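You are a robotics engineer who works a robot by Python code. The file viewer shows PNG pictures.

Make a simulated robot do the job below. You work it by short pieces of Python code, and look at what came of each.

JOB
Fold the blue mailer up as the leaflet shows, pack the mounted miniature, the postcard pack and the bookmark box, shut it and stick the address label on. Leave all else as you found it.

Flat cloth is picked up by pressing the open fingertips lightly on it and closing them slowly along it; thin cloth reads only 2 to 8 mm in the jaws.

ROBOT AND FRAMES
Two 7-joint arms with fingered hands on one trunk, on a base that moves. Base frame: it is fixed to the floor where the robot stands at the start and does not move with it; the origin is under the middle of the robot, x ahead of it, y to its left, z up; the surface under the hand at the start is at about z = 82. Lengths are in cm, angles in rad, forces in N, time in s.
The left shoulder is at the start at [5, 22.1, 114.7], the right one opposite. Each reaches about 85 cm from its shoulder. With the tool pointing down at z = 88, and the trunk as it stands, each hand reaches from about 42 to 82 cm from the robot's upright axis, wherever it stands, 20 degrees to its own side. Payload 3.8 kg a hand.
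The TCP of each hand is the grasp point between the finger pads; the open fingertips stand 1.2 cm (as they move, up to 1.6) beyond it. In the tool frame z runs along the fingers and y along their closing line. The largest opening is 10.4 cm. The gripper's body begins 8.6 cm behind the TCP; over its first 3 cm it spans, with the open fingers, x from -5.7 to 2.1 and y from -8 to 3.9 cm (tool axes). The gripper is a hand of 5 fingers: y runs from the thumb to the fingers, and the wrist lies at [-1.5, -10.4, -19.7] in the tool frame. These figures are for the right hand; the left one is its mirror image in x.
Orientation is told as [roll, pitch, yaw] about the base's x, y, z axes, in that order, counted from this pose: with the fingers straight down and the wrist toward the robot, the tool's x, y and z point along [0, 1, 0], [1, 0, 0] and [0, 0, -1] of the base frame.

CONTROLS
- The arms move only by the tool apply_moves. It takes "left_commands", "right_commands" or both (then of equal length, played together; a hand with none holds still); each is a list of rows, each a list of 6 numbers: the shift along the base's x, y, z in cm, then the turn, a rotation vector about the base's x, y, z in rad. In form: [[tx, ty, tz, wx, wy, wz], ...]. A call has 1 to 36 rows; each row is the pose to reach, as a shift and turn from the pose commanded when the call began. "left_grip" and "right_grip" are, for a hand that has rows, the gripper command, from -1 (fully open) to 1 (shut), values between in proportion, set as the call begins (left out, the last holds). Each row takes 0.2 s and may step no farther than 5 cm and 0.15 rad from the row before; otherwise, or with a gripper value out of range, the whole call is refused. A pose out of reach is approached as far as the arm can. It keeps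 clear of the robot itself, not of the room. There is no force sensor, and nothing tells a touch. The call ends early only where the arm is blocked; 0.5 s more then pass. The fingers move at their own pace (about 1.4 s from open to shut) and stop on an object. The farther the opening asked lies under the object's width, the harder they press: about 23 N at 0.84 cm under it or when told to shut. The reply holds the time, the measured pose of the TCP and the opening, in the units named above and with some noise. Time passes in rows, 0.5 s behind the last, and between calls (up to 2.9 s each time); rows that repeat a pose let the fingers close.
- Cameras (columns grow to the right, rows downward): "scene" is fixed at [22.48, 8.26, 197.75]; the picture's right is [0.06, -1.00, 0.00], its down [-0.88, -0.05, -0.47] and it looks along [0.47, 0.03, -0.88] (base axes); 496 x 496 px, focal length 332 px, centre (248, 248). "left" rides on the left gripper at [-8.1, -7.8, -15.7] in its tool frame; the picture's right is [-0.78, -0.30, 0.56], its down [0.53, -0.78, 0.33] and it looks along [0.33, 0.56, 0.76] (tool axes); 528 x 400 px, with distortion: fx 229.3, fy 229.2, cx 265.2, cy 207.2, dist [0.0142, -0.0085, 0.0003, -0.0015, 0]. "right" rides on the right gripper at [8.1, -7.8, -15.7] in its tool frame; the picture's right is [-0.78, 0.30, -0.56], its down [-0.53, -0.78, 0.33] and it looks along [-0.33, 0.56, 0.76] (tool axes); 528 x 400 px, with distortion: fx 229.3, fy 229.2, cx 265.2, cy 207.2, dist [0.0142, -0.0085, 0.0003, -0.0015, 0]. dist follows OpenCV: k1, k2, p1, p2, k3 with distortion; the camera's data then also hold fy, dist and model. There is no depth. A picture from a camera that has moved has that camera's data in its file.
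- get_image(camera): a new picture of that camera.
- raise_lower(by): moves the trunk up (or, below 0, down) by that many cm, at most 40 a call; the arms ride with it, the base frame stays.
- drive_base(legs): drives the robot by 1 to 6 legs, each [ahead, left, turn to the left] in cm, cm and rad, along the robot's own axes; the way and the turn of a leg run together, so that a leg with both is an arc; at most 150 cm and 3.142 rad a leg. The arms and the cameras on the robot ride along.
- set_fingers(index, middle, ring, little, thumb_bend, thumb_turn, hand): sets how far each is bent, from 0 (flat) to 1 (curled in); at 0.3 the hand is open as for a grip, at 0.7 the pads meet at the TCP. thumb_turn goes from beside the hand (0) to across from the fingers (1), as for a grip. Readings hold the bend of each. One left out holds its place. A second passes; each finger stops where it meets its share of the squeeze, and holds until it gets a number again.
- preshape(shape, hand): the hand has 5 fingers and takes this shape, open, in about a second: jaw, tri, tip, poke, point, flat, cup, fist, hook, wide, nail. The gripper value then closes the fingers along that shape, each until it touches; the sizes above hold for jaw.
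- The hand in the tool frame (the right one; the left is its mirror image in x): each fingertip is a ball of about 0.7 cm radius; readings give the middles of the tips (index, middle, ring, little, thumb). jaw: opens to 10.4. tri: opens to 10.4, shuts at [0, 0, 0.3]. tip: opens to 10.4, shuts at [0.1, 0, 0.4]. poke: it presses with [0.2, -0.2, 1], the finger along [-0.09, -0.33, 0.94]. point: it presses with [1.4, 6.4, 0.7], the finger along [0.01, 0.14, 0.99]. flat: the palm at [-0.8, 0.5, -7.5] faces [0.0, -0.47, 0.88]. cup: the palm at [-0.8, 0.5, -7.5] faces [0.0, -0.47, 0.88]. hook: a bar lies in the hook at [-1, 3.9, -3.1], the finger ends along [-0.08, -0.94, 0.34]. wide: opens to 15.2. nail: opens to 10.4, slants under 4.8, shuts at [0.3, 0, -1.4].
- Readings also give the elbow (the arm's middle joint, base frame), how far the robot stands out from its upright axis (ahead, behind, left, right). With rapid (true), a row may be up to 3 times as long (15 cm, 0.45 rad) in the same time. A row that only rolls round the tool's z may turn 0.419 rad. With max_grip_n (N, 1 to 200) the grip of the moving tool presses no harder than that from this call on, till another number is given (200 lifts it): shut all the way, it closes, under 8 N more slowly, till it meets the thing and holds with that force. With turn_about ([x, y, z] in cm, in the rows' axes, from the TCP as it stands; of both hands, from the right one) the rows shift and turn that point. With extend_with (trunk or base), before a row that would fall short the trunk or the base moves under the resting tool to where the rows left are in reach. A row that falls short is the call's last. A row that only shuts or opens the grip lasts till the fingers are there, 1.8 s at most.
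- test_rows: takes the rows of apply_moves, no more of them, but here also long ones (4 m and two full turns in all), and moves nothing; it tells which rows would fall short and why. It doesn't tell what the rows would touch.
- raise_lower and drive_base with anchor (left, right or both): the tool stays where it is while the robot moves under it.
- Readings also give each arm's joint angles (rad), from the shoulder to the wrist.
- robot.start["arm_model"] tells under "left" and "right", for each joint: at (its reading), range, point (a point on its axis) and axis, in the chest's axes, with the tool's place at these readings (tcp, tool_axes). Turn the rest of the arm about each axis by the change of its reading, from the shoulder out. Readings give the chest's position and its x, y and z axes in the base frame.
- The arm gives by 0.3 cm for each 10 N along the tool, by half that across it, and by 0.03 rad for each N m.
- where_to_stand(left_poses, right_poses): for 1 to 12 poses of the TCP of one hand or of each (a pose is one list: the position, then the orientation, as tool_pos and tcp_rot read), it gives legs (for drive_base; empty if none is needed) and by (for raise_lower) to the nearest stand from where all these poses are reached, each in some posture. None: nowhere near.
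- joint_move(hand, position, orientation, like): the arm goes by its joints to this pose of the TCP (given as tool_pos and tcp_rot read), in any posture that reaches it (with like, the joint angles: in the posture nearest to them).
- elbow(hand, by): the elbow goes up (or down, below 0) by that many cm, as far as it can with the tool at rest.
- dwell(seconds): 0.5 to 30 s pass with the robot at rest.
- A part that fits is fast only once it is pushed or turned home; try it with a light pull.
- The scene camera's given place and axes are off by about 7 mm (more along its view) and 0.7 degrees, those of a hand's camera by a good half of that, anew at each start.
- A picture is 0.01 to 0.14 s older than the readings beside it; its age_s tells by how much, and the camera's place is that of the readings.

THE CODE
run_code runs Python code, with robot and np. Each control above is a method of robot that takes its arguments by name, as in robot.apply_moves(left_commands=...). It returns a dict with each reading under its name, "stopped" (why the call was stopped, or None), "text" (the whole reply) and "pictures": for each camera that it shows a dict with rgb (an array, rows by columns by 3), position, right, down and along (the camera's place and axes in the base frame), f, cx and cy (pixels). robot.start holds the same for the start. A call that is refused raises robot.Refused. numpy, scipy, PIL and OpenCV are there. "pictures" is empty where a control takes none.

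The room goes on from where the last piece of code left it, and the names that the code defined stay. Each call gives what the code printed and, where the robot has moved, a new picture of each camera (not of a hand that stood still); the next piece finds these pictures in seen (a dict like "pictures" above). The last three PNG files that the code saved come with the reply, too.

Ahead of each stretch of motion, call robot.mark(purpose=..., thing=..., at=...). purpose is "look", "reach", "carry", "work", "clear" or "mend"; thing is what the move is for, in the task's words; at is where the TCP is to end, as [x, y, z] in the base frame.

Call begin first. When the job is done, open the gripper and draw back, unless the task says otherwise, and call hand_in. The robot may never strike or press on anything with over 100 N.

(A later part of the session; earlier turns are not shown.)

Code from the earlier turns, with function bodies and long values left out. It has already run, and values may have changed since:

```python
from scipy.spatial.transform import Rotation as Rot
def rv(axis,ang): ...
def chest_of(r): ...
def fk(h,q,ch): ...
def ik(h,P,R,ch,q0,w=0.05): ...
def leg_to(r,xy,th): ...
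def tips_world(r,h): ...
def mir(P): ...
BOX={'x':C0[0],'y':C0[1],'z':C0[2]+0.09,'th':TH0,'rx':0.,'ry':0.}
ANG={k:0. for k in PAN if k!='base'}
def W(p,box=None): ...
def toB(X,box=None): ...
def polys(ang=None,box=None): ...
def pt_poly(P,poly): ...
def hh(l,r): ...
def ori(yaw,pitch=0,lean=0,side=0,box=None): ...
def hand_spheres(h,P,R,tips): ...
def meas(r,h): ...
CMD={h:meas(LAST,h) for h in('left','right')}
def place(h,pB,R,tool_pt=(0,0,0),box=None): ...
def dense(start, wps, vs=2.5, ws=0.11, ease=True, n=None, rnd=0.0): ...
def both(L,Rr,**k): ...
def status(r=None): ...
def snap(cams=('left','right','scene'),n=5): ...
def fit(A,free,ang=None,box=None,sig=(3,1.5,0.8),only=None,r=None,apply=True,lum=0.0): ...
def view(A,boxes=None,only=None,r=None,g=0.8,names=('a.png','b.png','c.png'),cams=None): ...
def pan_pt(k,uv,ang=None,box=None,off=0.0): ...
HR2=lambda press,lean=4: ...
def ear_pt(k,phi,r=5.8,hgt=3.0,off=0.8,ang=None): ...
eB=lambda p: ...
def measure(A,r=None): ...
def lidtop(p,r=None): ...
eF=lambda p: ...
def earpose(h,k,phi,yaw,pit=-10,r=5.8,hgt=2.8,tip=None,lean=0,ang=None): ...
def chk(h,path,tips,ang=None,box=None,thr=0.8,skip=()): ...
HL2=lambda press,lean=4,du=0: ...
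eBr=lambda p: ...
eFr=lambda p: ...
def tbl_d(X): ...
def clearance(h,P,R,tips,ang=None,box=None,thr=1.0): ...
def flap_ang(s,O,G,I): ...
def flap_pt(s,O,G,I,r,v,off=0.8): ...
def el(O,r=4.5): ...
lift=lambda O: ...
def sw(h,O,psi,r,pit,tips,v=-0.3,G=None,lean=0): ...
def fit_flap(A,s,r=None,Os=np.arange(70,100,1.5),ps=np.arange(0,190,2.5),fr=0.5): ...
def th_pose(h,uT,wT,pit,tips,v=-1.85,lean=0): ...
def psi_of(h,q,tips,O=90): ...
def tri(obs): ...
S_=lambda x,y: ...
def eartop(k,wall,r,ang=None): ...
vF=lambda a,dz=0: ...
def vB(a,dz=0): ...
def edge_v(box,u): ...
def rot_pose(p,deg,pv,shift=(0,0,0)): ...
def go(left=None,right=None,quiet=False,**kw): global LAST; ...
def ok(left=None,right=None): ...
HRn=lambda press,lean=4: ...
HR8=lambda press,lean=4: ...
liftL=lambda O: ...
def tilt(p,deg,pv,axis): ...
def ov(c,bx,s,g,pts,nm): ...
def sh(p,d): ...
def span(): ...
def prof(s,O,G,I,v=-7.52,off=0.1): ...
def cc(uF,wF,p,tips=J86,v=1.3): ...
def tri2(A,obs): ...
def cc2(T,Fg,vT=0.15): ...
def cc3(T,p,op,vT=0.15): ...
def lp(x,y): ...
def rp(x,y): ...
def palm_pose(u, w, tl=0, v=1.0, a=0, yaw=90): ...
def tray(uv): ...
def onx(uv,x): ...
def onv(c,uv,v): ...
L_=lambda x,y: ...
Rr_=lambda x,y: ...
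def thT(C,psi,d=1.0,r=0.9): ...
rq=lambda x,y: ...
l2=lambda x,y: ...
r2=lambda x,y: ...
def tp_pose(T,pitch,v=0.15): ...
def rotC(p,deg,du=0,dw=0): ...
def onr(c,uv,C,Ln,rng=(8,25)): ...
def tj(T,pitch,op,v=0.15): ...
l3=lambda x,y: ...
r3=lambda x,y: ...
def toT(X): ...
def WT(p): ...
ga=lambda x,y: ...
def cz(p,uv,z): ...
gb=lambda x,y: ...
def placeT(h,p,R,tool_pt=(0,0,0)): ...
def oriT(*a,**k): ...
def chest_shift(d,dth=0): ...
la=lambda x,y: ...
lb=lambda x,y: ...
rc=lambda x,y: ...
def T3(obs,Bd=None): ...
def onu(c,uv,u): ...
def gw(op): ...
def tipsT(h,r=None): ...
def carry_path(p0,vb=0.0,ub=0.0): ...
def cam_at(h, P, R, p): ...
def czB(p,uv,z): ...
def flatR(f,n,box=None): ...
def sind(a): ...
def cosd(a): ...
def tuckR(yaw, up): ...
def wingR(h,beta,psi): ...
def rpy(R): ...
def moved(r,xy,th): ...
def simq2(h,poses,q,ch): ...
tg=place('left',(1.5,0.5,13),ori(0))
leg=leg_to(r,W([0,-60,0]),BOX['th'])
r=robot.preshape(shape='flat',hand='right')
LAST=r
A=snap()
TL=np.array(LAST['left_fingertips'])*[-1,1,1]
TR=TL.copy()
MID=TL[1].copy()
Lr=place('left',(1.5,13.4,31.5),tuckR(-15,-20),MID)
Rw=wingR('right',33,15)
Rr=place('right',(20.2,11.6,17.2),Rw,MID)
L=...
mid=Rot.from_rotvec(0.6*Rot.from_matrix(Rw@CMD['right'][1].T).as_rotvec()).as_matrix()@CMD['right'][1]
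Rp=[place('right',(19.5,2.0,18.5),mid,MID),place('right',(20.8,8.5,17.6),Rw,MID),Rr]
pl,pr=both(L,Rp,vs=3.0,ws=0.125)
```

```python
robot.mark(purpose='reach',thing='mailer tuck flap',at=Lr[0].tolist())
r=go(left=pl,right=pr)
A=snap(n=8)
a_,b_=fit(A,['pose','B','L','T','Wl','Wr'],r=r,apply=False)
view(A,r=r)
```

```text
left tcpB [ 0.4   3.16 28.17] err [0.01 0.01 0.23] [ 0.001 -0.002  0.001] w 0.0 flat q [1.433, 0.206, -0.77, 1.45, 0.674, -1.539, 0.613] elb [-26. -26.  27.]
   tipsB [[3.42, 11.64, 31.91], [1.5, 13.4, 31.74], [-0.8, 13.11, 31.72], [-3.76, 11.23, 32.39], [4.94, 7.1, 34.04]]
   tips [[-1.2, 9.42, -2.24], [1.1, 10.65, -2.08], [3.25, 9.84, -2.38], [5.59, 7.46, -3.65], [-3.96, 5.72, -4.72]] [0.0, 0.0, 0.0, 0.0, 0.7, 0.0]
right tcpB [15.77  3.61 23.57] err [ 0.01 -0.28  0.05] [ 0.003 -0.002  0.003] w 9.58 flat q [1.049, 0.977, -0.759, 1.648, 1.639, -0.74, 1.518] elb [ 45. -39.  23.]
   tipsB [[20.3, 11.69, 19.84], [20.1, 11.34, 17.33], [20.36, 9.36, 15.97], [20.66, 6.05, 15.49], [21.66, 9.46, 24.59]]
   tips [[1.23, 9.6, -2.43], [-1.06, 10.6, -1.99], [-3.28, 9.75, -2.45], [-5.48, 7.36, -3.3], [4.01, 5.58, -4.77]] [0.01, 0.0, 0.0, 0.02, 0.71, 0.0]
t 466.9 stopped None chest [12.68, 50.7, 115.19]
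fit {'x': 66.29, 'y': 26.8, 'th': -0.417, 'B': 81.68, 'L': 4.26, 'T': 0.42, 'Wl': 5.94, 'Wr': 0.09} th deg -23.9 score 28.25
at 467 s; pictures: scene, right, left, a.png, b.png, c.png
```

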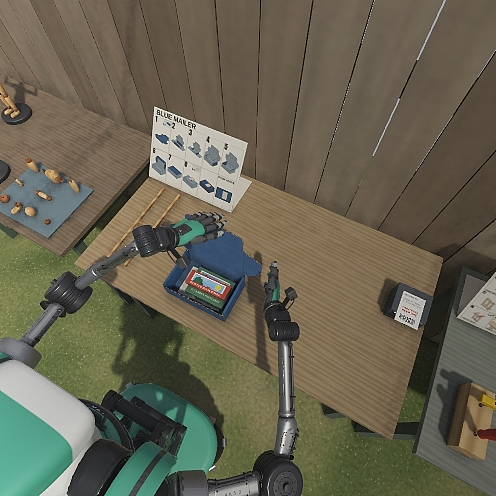

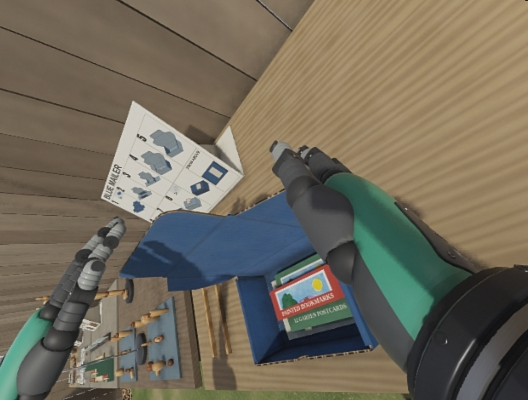

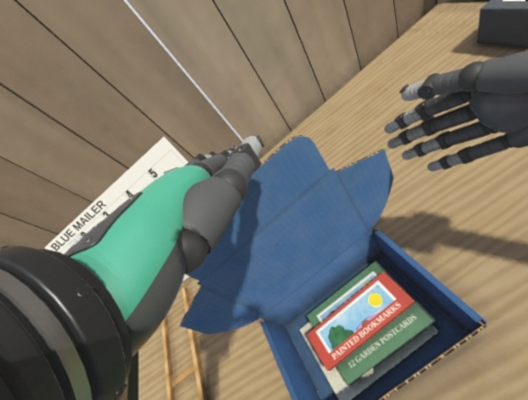

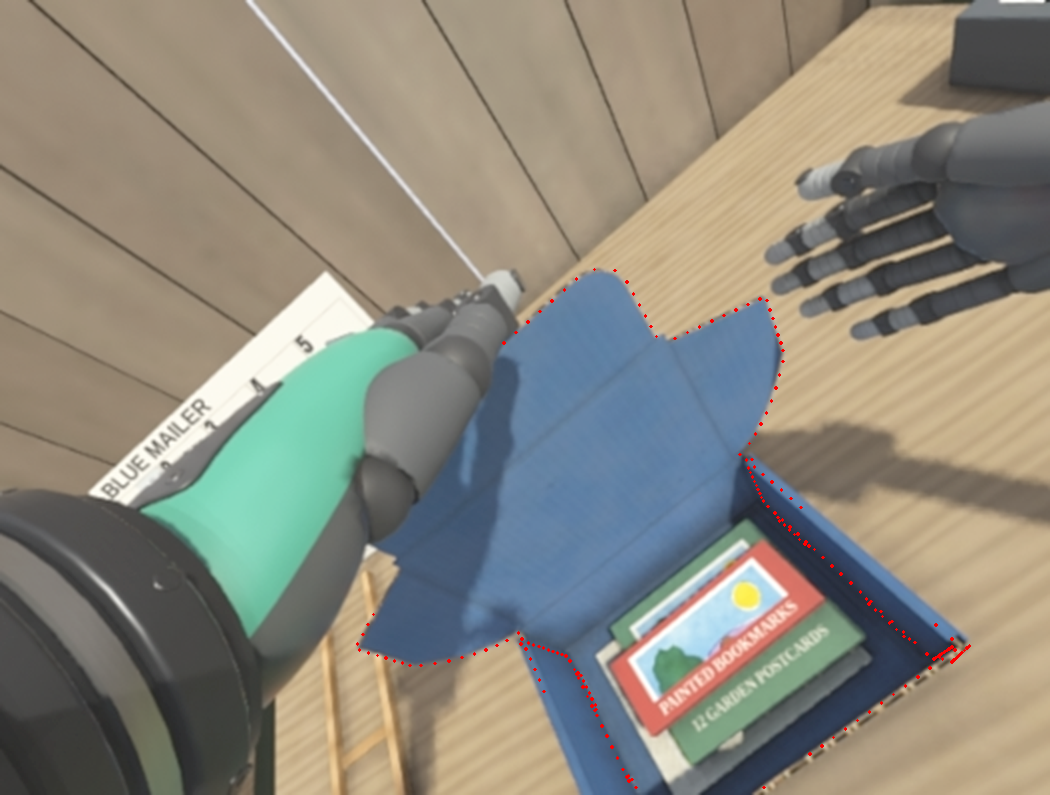

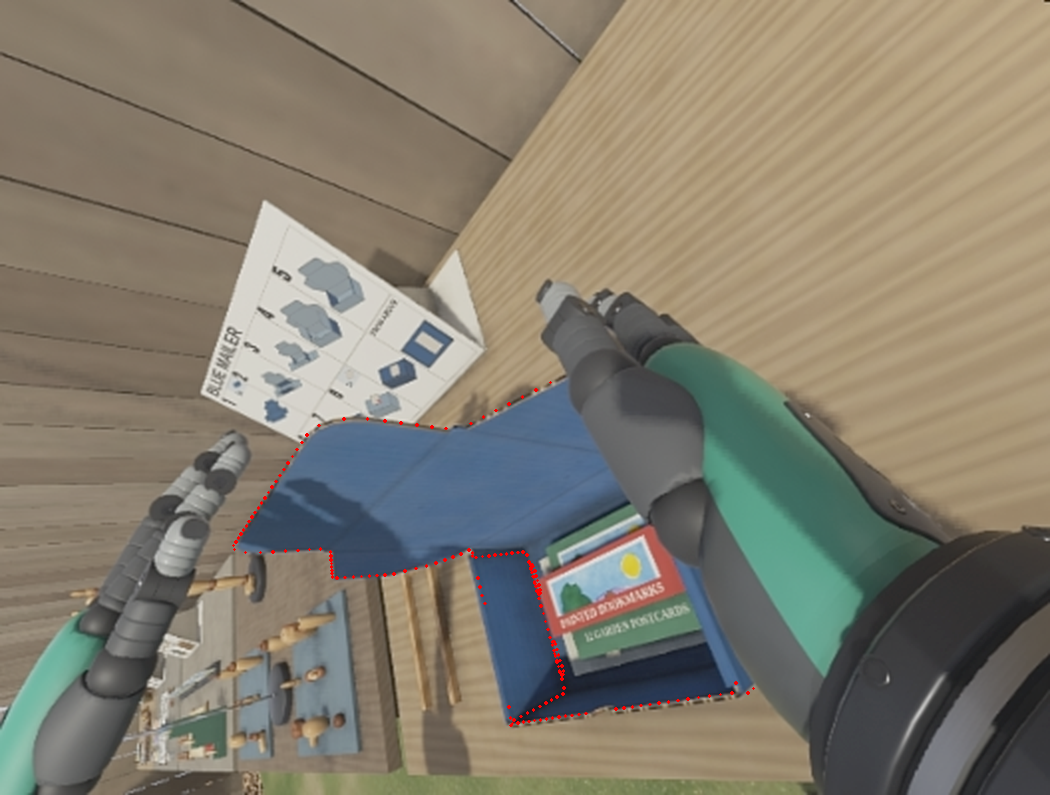

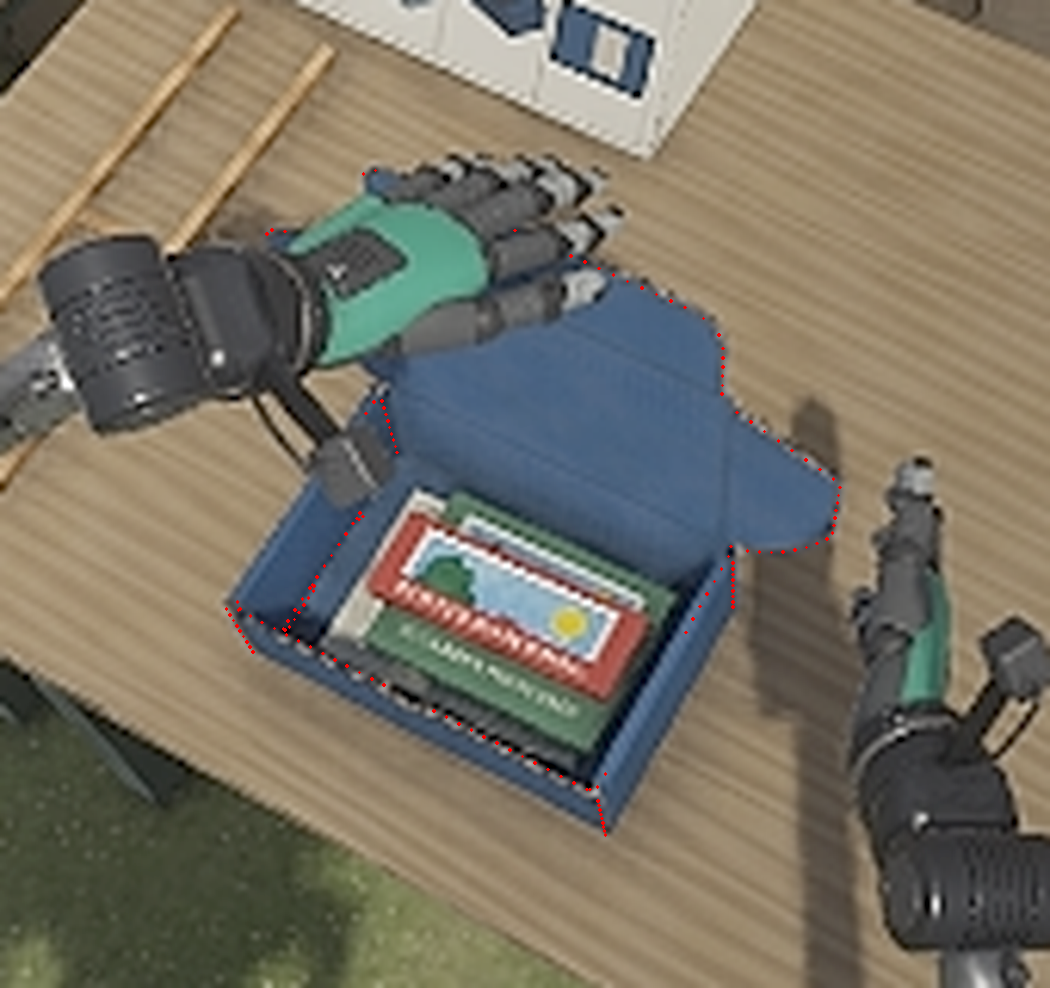

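```python
ANG.update(a_); BOX.update(b_)
TR=np.array(LAST['right_fingertips']); TL=np.array(LAST['left_fingertips'])*[-1,1,1]
def angs(al=None,**k):
    a=dict(ANG); a.update(k)
    if al is not None: a['L']=al+90-a['B']
    return a
def tuck_pose(al,T,p,itf,st=3.2):
    a=angs(al,T=T); E=toB(pan_pt('T',(0,37.42),a)); R=tuckR(-15,p); poly=polys(a)['T']
    f=np.array([0,cosd(p),sind(p)]); n=np.array([0,-sind(p),cosd(p)])
    lo,hi=-0.2,3.0
    def cl(d):
        P,_=place('left',np.array([1.5,E[1],E[2]])+st*f+d*n,R,TL[1]); X,rad,nm=hand_spheres('left',P,R,TL)
        # denser sampling
        X2=np.r_[X,(X[:-1]+X[1:])/2]; r2=np.r_[rad,(rad[:-1]+rad[1:])/2]; keep=np.r_[np.ones(len(X),bool),[nm[i]==nm[i+1] and nm[i] not in('palm','cam') for i in range(len(X)-1)]]
        dd=(pt_poly(X2,poly)-r2-0.08); dd[~keep]=9; i=dd.argmin(); return dd[i],nm[i%len(X)],toB(X2[i]).round(1)
    d=3.0
    while cl(d)[0]>0 and d>-1: d-=0.05
    who=cl(d)
    return place('left',np.array([1.5,E[1],E[2]])+st*f+(d-itf)*n,R,TL[1]),(round(d,2),who[1],who[2].tolist(),E.round(2).tolist())
keys=[(-4,0.5,-20,0.0),(-1,1,-20,0.2),(4,2,-20,0.25),(9,3,-20,0.3),(13,5,-20,0.35),(12.5,14,-18,0.45),(11,25,-15,0.45),(10,38,-11,0.45),(9,50,-8,0.45),(8,64,-3,0.42),(7,78,1,0.4),(6.5,91,5,0.4),(6,104,8,0.4)]
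TP=[]
for k in keys:
    ps,inf=tuck_pose(*k); TP.append(ps); print(k,inf)
pl=dense(CMD['left'],[TP[0]+(0.9,)]+[p+(1.1,) for p in TP[1:7]])
print(len(pl),ok(left=pl+dense(TP[6],TP[7:])))
robot.mark(purpose='work',thing='mailer tuck flap',at=TP[-1][0].tolist())
r=go(left=pl)
A=snap()
ANG.update(angs(11,T=25))
a_,b_=fit(A,['pose','B','L','T'],r=r,sig=(5,3,1.5,0.8))
view(A,r=r)
```

```text
(-4, 0.5, -20, 0.0) (1.0, 'index', [3.1, 10.6, 30.3], [-0.0, 10.32, 29.54])
(-1, 1, -20, 0.2) (1.0, 'index', [3.1, 9.4, 30.4], [-0.0, 9.09, 29.59])
(4, 2, -20, 0.25) (1.0, 'index', [3.1, 7.4, 30.3], [0.0, 7.03, 29.52])
(9, 3, -20, 0.3) (1.0, 'index', [3.1, 5.3, 30.0], [0.0, 4.99, 29.25])
(13, 5, -20, 0.35) (1.0, 'index', [3.1, 3.6, 29.6], [-0.0, 3.24, 28.86])
(12.5, 14, -18, 0.45) (1.0, 'index', [3.1, 2.7, 29.3], [-0.0, 2.41, 28.49])
(11, 25, -15, 0.45) (1.0, 'index', [3.1, 2.0, 28.8], [-0.0, 1.8, 27.97])
(10, 38, -11, 0.45) (1.0, 'index', [3.1, 1.2, 27.9], [0.0, 0.97, 27.04])
(9, 50, -8, 0.45) (1.0, 'index', [3.1, 0.6, 26.8], [-0.0, 0.43, 26.0])
(8, 64, -3, 0.42) (1.0, 'index', [3.1, 0.1, 25.4], [0.0, 0.04, 24.59])
(7, 78, 1, 0.4) (1.05, 'index', [3.4, 1.5, 23.7], [0.0, -0.02, 23.07])
(6.5, 91, 5, 0.4) (1.25, 'index', [3.4, 1.6, 22.5], [0.0, 0.15, 21.56])
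(6, 104, 8, 0.4) (1.55, 'index', [3.4, 2.0, 21.4], [-0.0, 0.64, 20.09])
13 True
left tcpB [ 0.42 -4.92 23.64] err [ 0.04 -0.05  0.4 ] [0.003 0.    0.001] w 0.0 flat q [1.229, 0.367, -0.827, 1.925, 0.564, -1.597, 0.812] elb [-31. -29.  21.]
   tipsB [[3.37, 3.44, 28.43], [1.52, 4.97, 28.11], [-0.78, 4.67, 28.07], [-3.73, 2.74, 28.58], [4.97, -1.51, 29.83]]
   tips [[-1.09, 9.7, -2.49], [1.1, 10.65, -2.08], [3.25, 9.84, -2.38], [5.59, 7.46, -3.65], [-3.96, 5.72, -4.72]] [0.0, 0.0, 0.0, 0.01, 0.7, 0.0]
right tcpB [15.88  3.63 23.54] err [ 0.03 -0.28  0.02] [ 0.002 -0.002  0.003] w 9.58 flat q [1.049, 0.977, -0.759, 1.648, 1.641, -0.74, 1.518] elb [ 45. -39.  23.]
   tipsB [[20.42, 11.69, 19.8], [20.22, 11.35, 17.29], [20.48, 9.36, 15.93], [20.78, 6.05, 15.46], [21.78, 9.47, 24.55]]
   tips [[1.23, 9.6, -2.43], [-1.06, 10.6, -1.99], [-3.28, 9.75, -2.45], [-5.48, 7.36, -3.3], [4.01, 5.58, -4.77]] [0.01, 0.0, 0.0, 0.02, 0.71, 0.0]
t 470.0 stopped None chest [12.68, 50.71, 115.13]
fit {'x': 66.08, 'y': 26.52, 'th': -0.43, 'B': 76.77, 'L': 34.33, 'T': 33.81} th deg -24.66 score 19.27
at 470 s; pictures: scene, left, a.png, b.png, c.png
```

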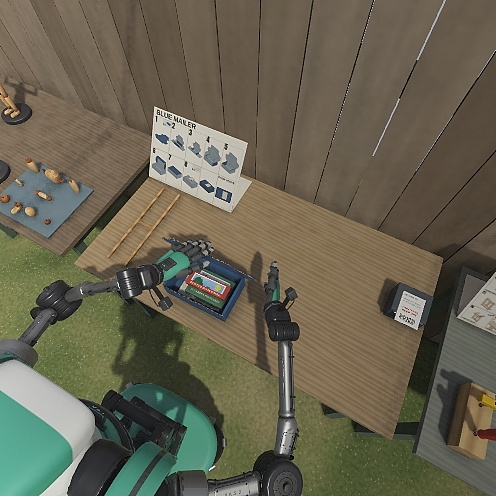

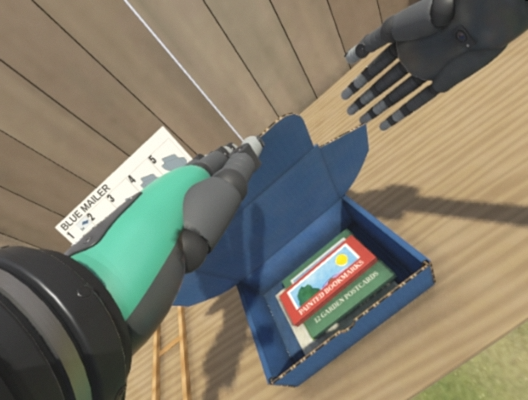

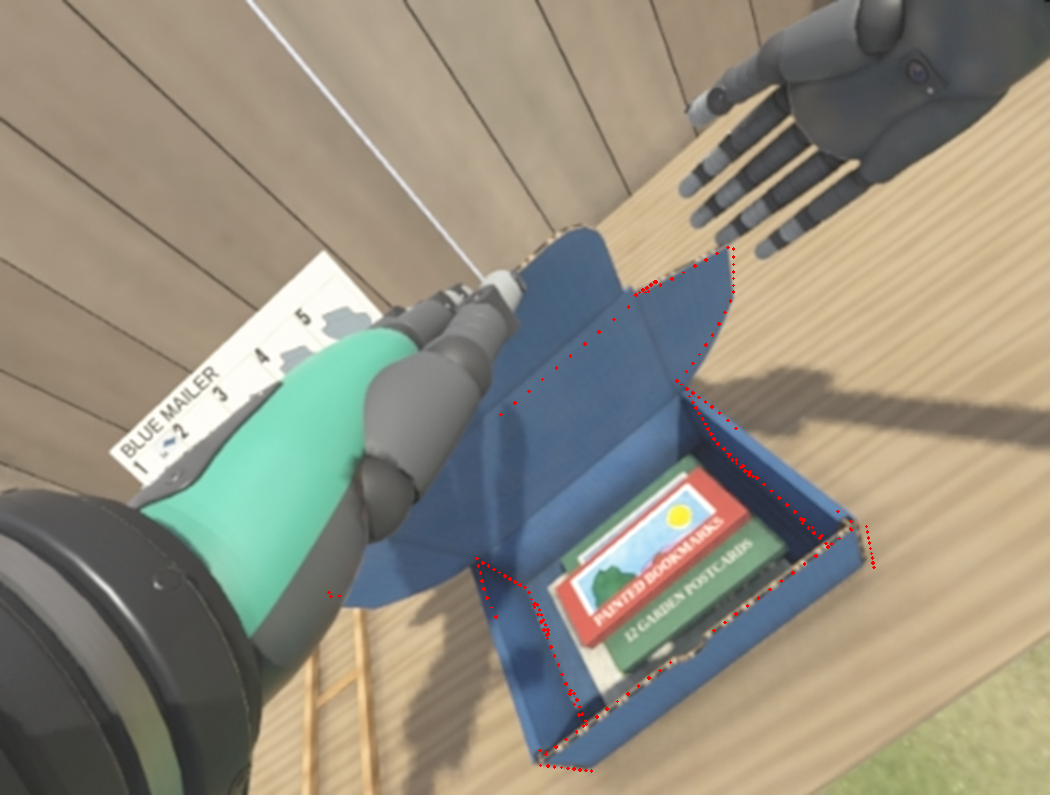

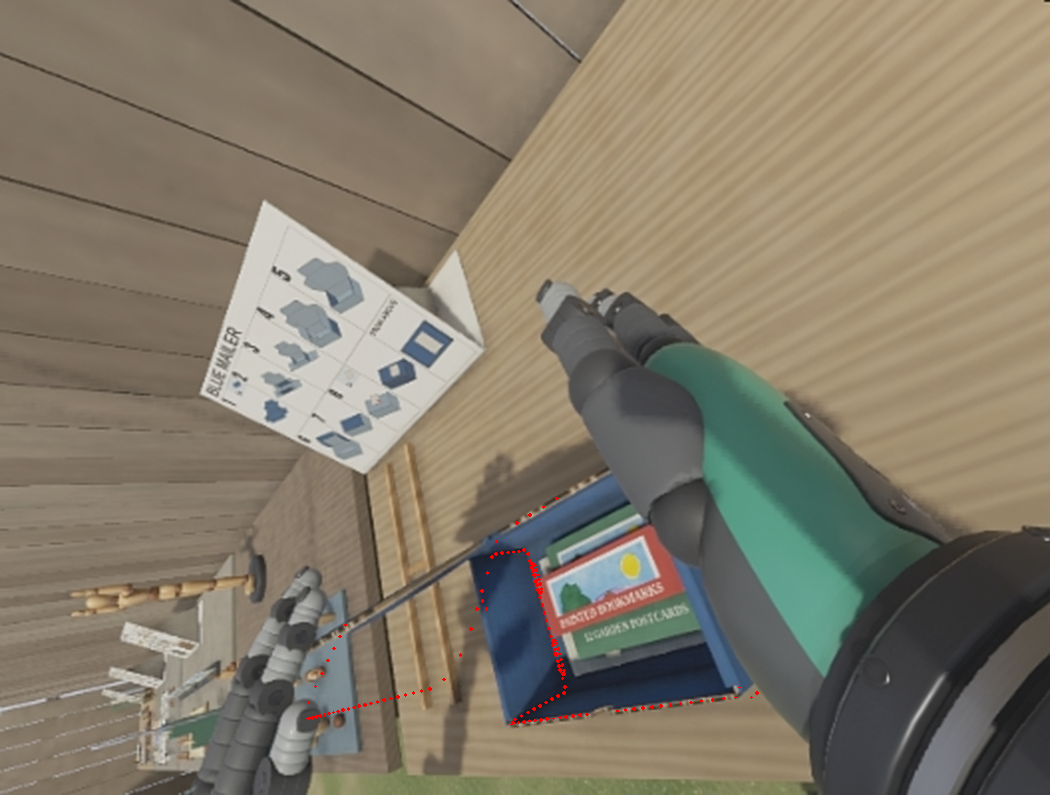

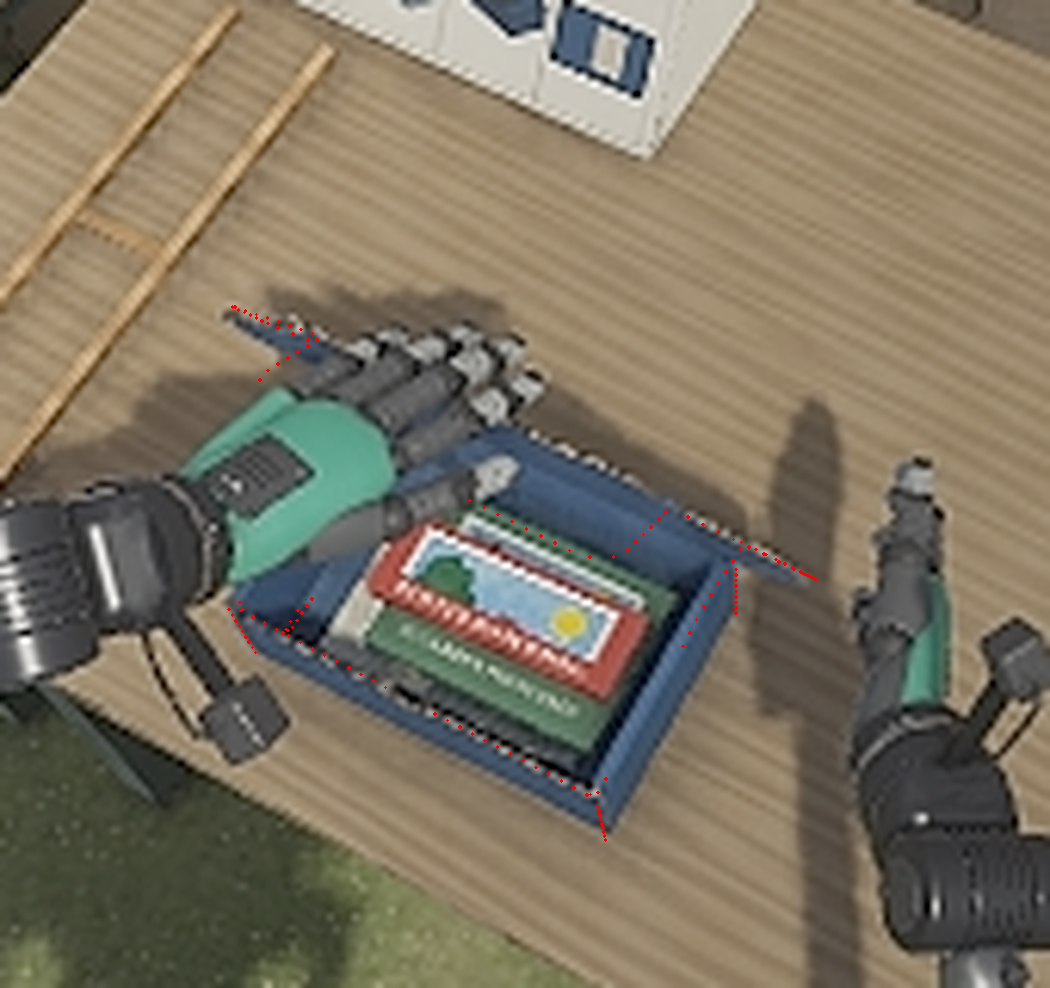

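```python
BOX.update({'x':66.29,'y':26.8,'th':-0.417}); ANG.update({'B':81.7})
best=None
for T0,al in((-25,22),(-10,20),(0,17)):
    a_,b_=fit(A,['B','L','T'],ang=angs(al,T=T0),r=LAST,sig=(3,1.5,0.8),apply=False)
    if T0==-25: best=a_
ANG.update(best)
view(A,r=LAST,boxes={'right':[80,220,320,400],'left':[150,80,460,400]})
```

```text
fit {'B': 82.35, 'L': 27.1, 'T': 0.24} th deg -23.89 score 22.07
fit {'B': 82.34, 'L': 27.12, 'T': 0.23} th deg -23.89 score 22.07
fit {'B': 82.36, 'L': 27.1, 'T': 0.26} th deg -23.89 score 22.07
at 470 s; pictures: a.png, b.png, c.png
```

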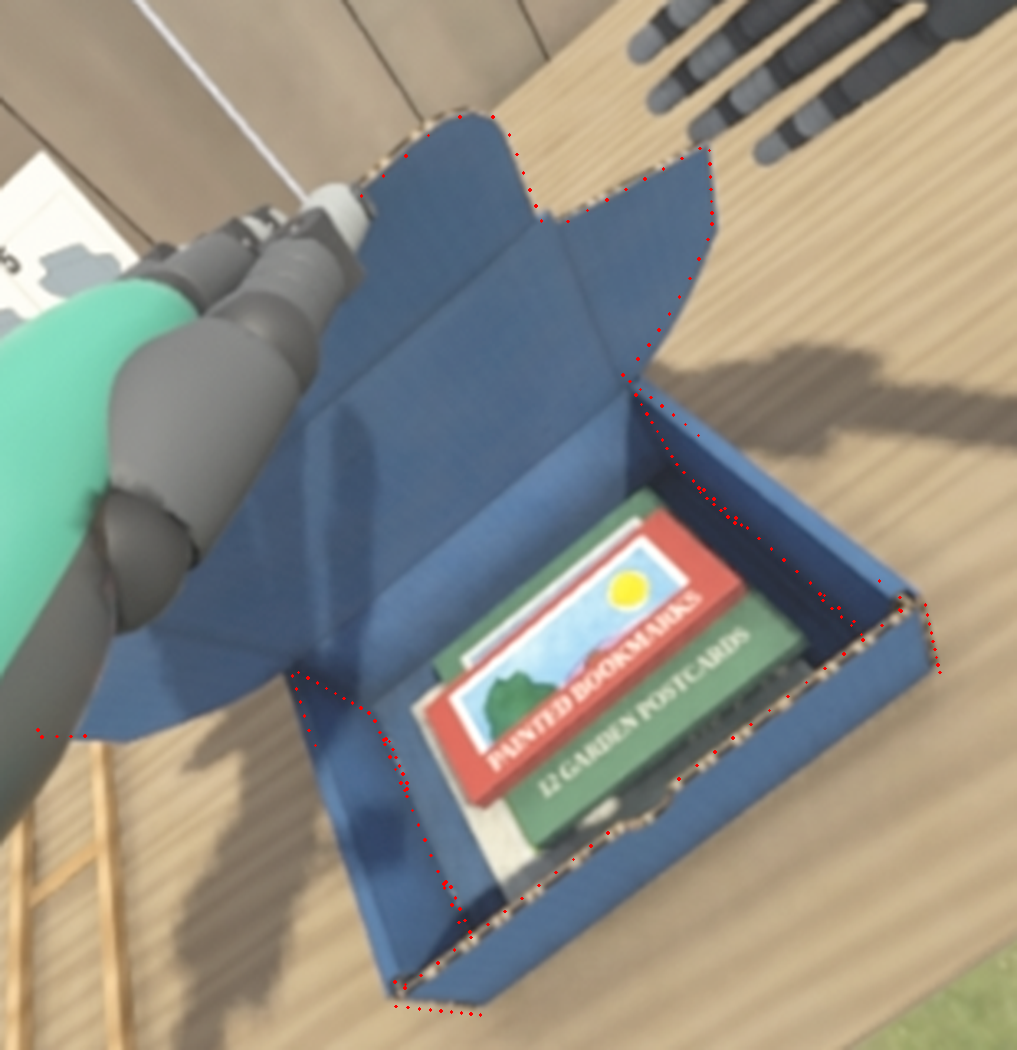

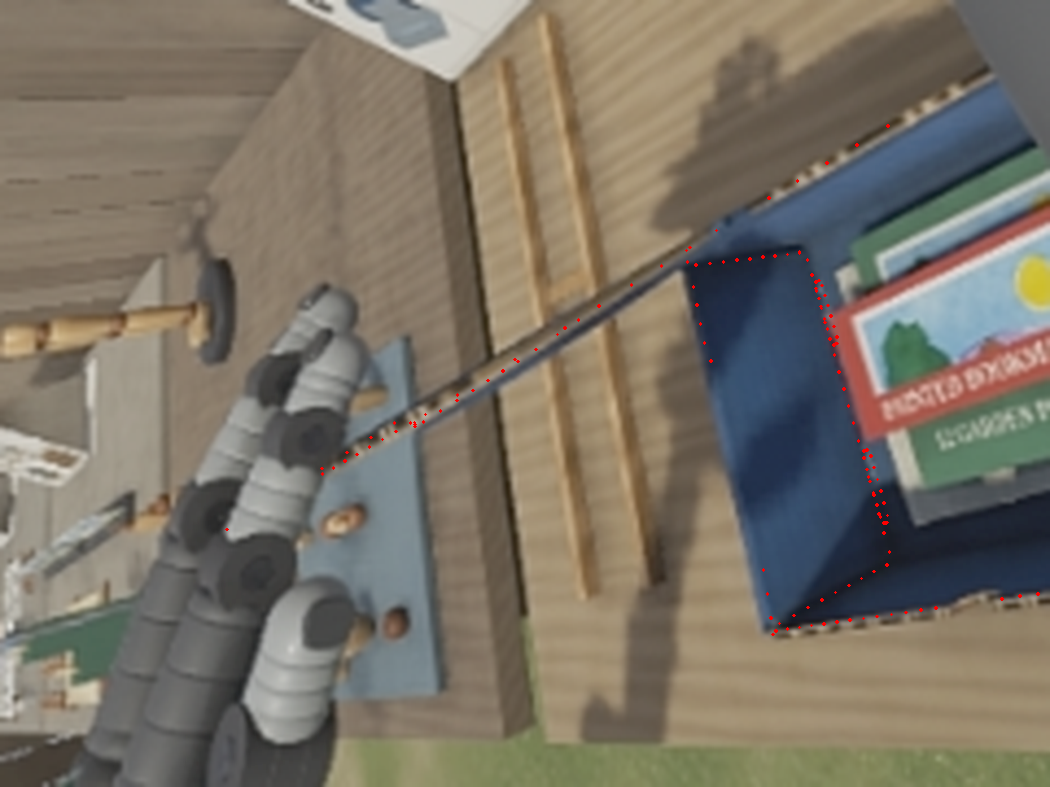

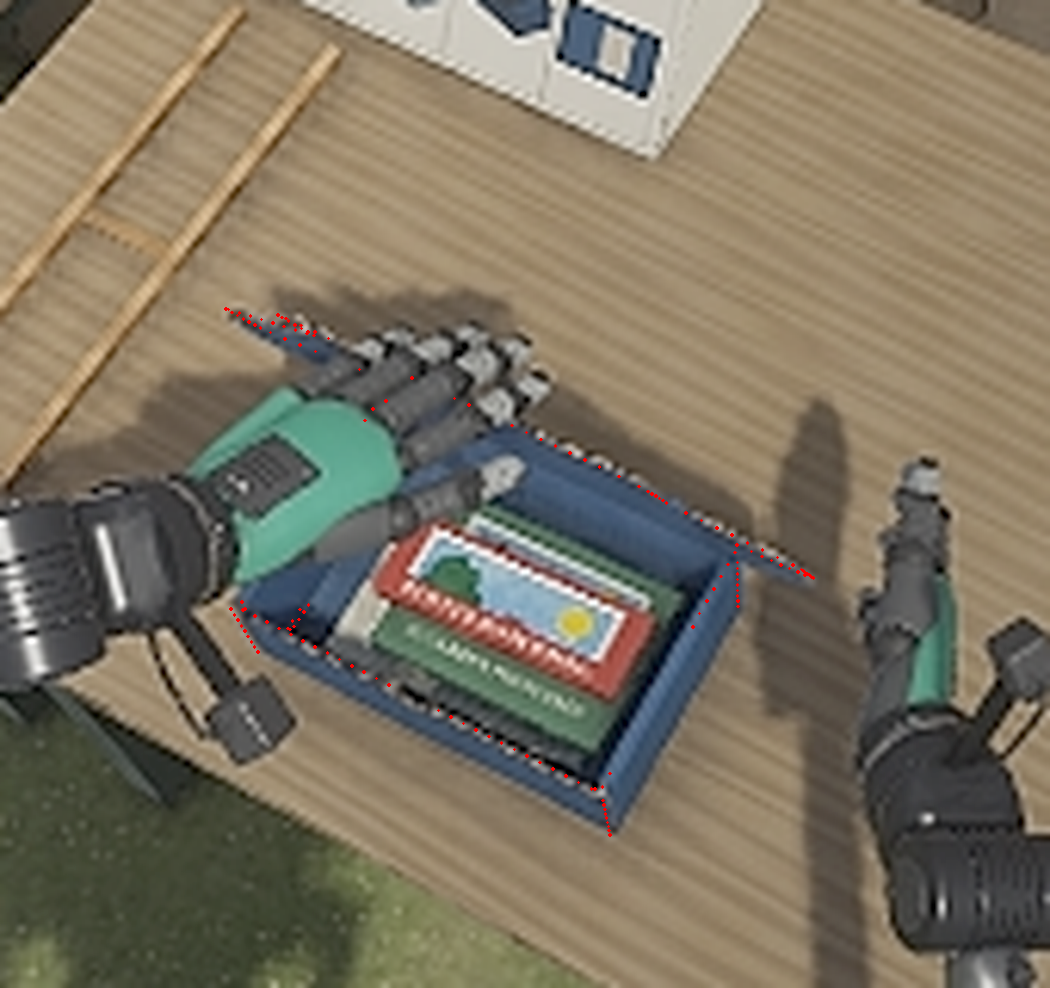

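```python
Rw=wingR('right',33,15); IDX=TR[0]
a=angs(14.5,T=15)
c=toB(pan_pt('L',(9.4,15.2+13.8),a)); nrm=np.array([0,-cosd(14.5),-sind(14.5)]); tipc=c+0.8*nrm; print(tipc)
wp=[place('right',(20.6,3.5,20.0),Rw,IDX)+(3,),place('right',(18,0.8,20.1),Rw,IDX)+(3,),place('right',(11,0.9,20.2),Rw,IDX)+(3,),place('right',(9.4,2.2,20.3),Rw,IDX)+(1.5,),place('right',tipc+[0,0.25,0],Rw,IDX)+(0.7,)]
pr=dense(CMD['right'],wp)
print(len(pr),ok(right=pr),chk('right',pr[:-4],TR,thr=1.0),chk('right',pr[-1:],TR,ang=a,thr=1.0),min(hh((*CMD['left'],TL),(b[0],b[1],TR)) for b in pr))
robot.mark(purpose='work',thing='mailer tuck flap',at=pr[-1][0].tolist())
r=go(right=pr)
A=snap()
ANG.update(angs(15,T=14))
fit(A,['B','L','T'],r=r,sig=(3,1.5,0.8))
view(A,r=r)
```

```text
[ 9.4    4.512 20.544]
13 True {('L', 'index'): (0.8, 8)} {('L', 'index'): (-0.22, 0), ('L', 'middle'): (0.74, 0), ('T', 'index'): (0.56, 0), ('T', 'thumb'): (-0.22, 0), ('Wr', 'index'): (0.81, 0)} (5.2, 'thumb', 'thumb')
left tcpB [ 0.36 -4.95 23.43] err [-0.02 -0.08  0.19] [ 0.    -0.001  0.003] w 9.61 flat q [1.223, 0.367, -0.829, 1.92, 0.565, -1.593, 0.81] elb [-30. -29.  21.]
   tipsB [[3.35, 3.44, 28.59], [1.45, 4.96, 27.87], [-0.85, 4.66, 27.82], [-3.67, 2.77, 28.4], [4.9, -1.52, 29.62]]
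   tips [[-1.16, 9.82, -2.87], [1.1, 10.65, -2.08], [3.25, 9.84, -2.38], [5.47, 7.55, -3.68], [-3.96, 5.72, -4.72]] [0.0, 0.0, 0.0, 0.0, 0.7, 0.0]
right tcpB [ 4.87 -3.58 24.4 ] err [ 0.01 -0.29  0.09] [-0.002 -0.002 -0.001] w 0.01 flat q [1.045, 0.951, -0.846, 2.016, 1.152, -0.728, 2.114] elb [ 45. -39.  23.]
   tipsB [[9.44, 4.42, 20.49], [9.22, 4.11, 18.12], [9.48, 2.11, 16.77], [9.74, -1.12, 16.32], [10.66, 2.36, 25.35]]
   tips [[1.1, 9.64, -2.44], [-1.06, 10.6, -1.99], [-3.28, 9.75, -2.45], [-5.42, 7.41, -3.26], [4.04, 5.66, -4.63]] [0.0, 0.0, 0.0, 0.02, 0.32, 0.0]
t 473.2 stopped None chest [12.65, 50.79, 115.26]
fit {'B': 74.32, 'L': 31.99, 'T': 9.42} th deg -23.89 score 13.4
at 473 s; pictures: scene, right, left, a.png, b.png, c.png
```

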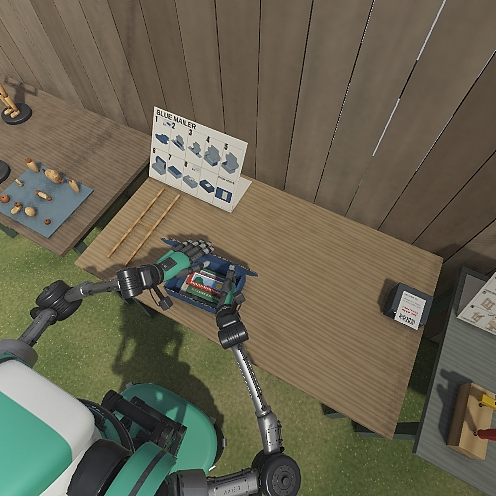

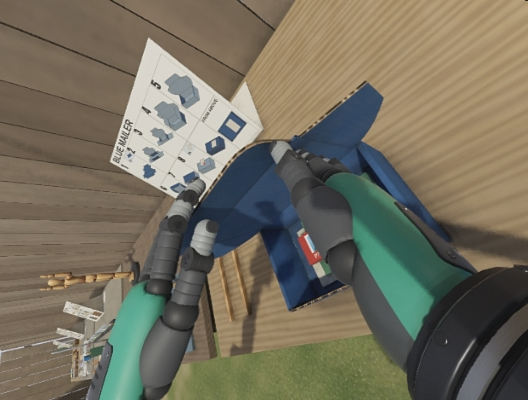

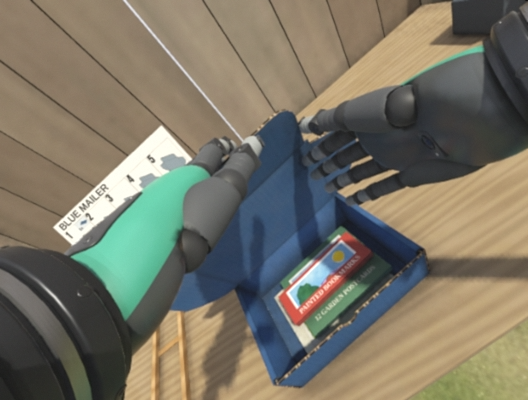

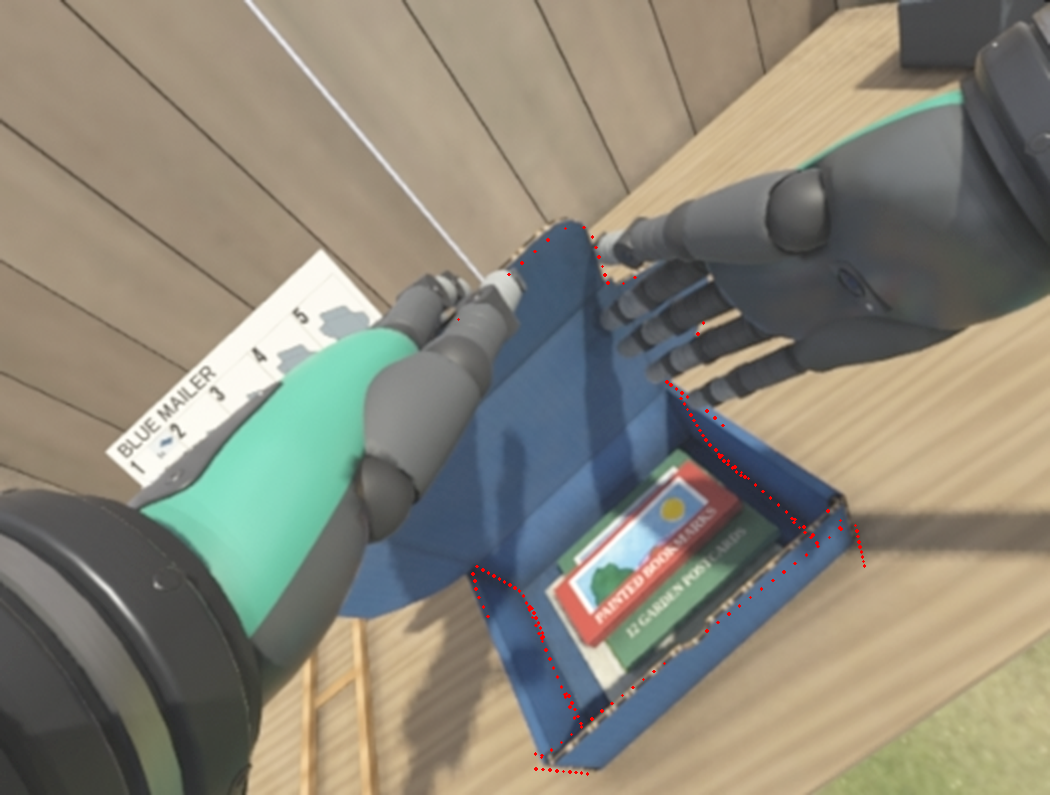

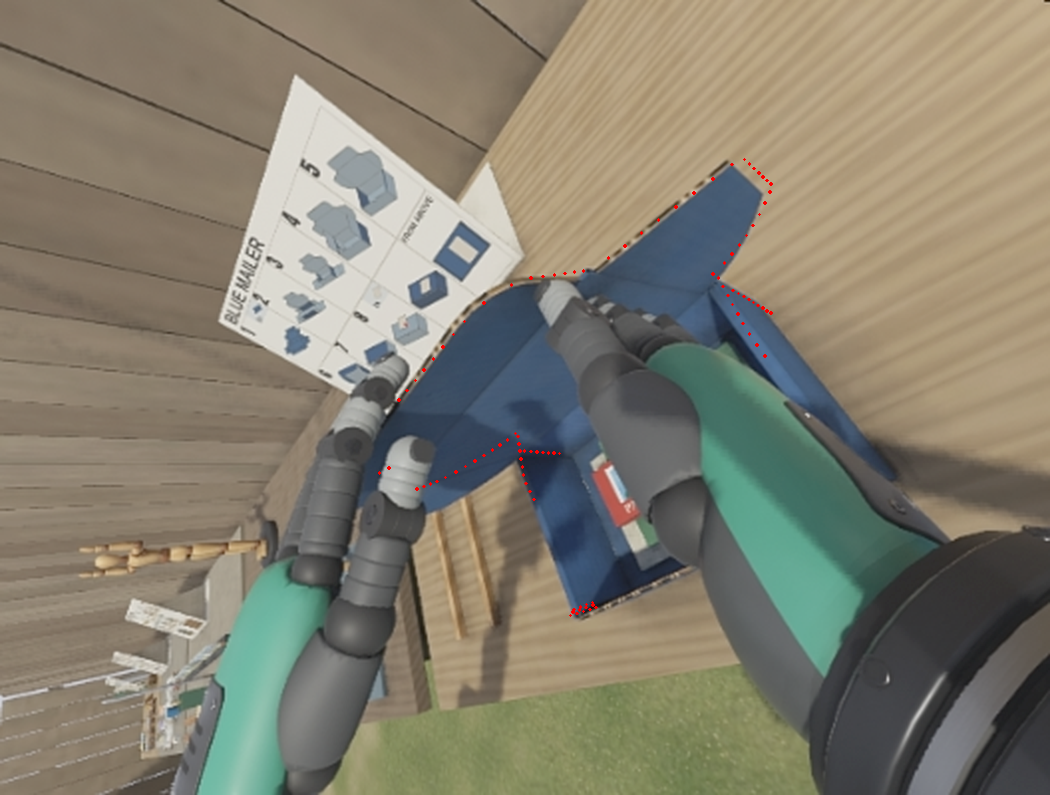

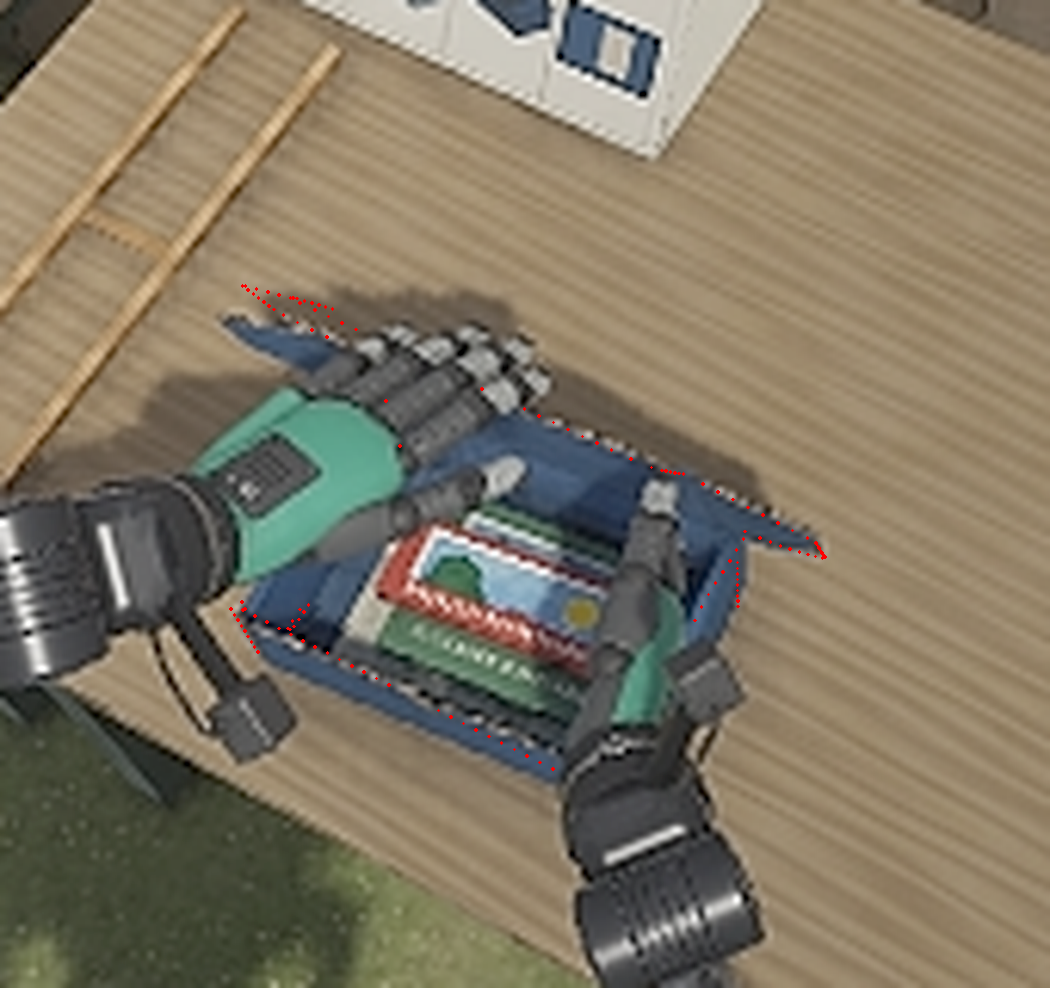

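```python
ANG.update({'B':82.3}); ANG.update(angs(18,T=3)); BOX['th']=-0.417+0.07
fit(A,['pose','L','T'],r=LAST,sig=(4,2,1,0.8))
fit(A,['pose','B','L','T','Wr','Wl'],r=LAST,sig=(1.5,0.8))
view(A,r=LAST)
for h,t in(('left',np.array(LAST['left_fingertips'])*[-1,1,1]),('right',np.array(LAST['right_fingertips']))):
    print(h,toB(tips_world(LAST,h)).round(2).tolist(),clearance(h,*meas(LAST,h),t,thr=0.8))
print(toB(pan_pt('T',(0,37.42))),toB(pan_pt('T',(0,30.4))),toB(pan_pt('L',(0,15.2))))
```

```text
fit {'x': 66.26, 'y': 26.75, 'th': -0.343, 'L': 24.73, 'T': 5.68} th deg -19.65 score 17.6
fit {'x': 66.3, 'y': 26.76, 'th': -0.343, 'B': 83.92, 'L': 22.29, 'T': 6.85, 'Wr': 1.25, 'Wl': 7.85} th deg -19.64 score 18.27
left [[3.56, 3.17, 28.59], [1.78, 4.81, 27.87], [-0.53, 4.69, 27.82], [-3.49, 3.01, 28.4], [4.75, -1.9, 29.62]] {('T', 'index'): -0.16, ('T', 'middle'): 0.44, ('T', 'ring'): 0.59, ('T', 'little'): 0.07}
right [[9.71, 3.69, 20.49], [9.47, 3.39, 18.12], [9.58, 1.38, 16.77], [9.59, -1.86, 16.32], [10.78, 1.55, 25.35]] {('L', 'index'): 0.22, ('T', 'thumb'): 0.46}
[ 0.     1.546 28.463] [-0.     4.295 22.004] [-0.     8.539  7.408]
at 473 s; pictures: a.png, b.png, c.png
```

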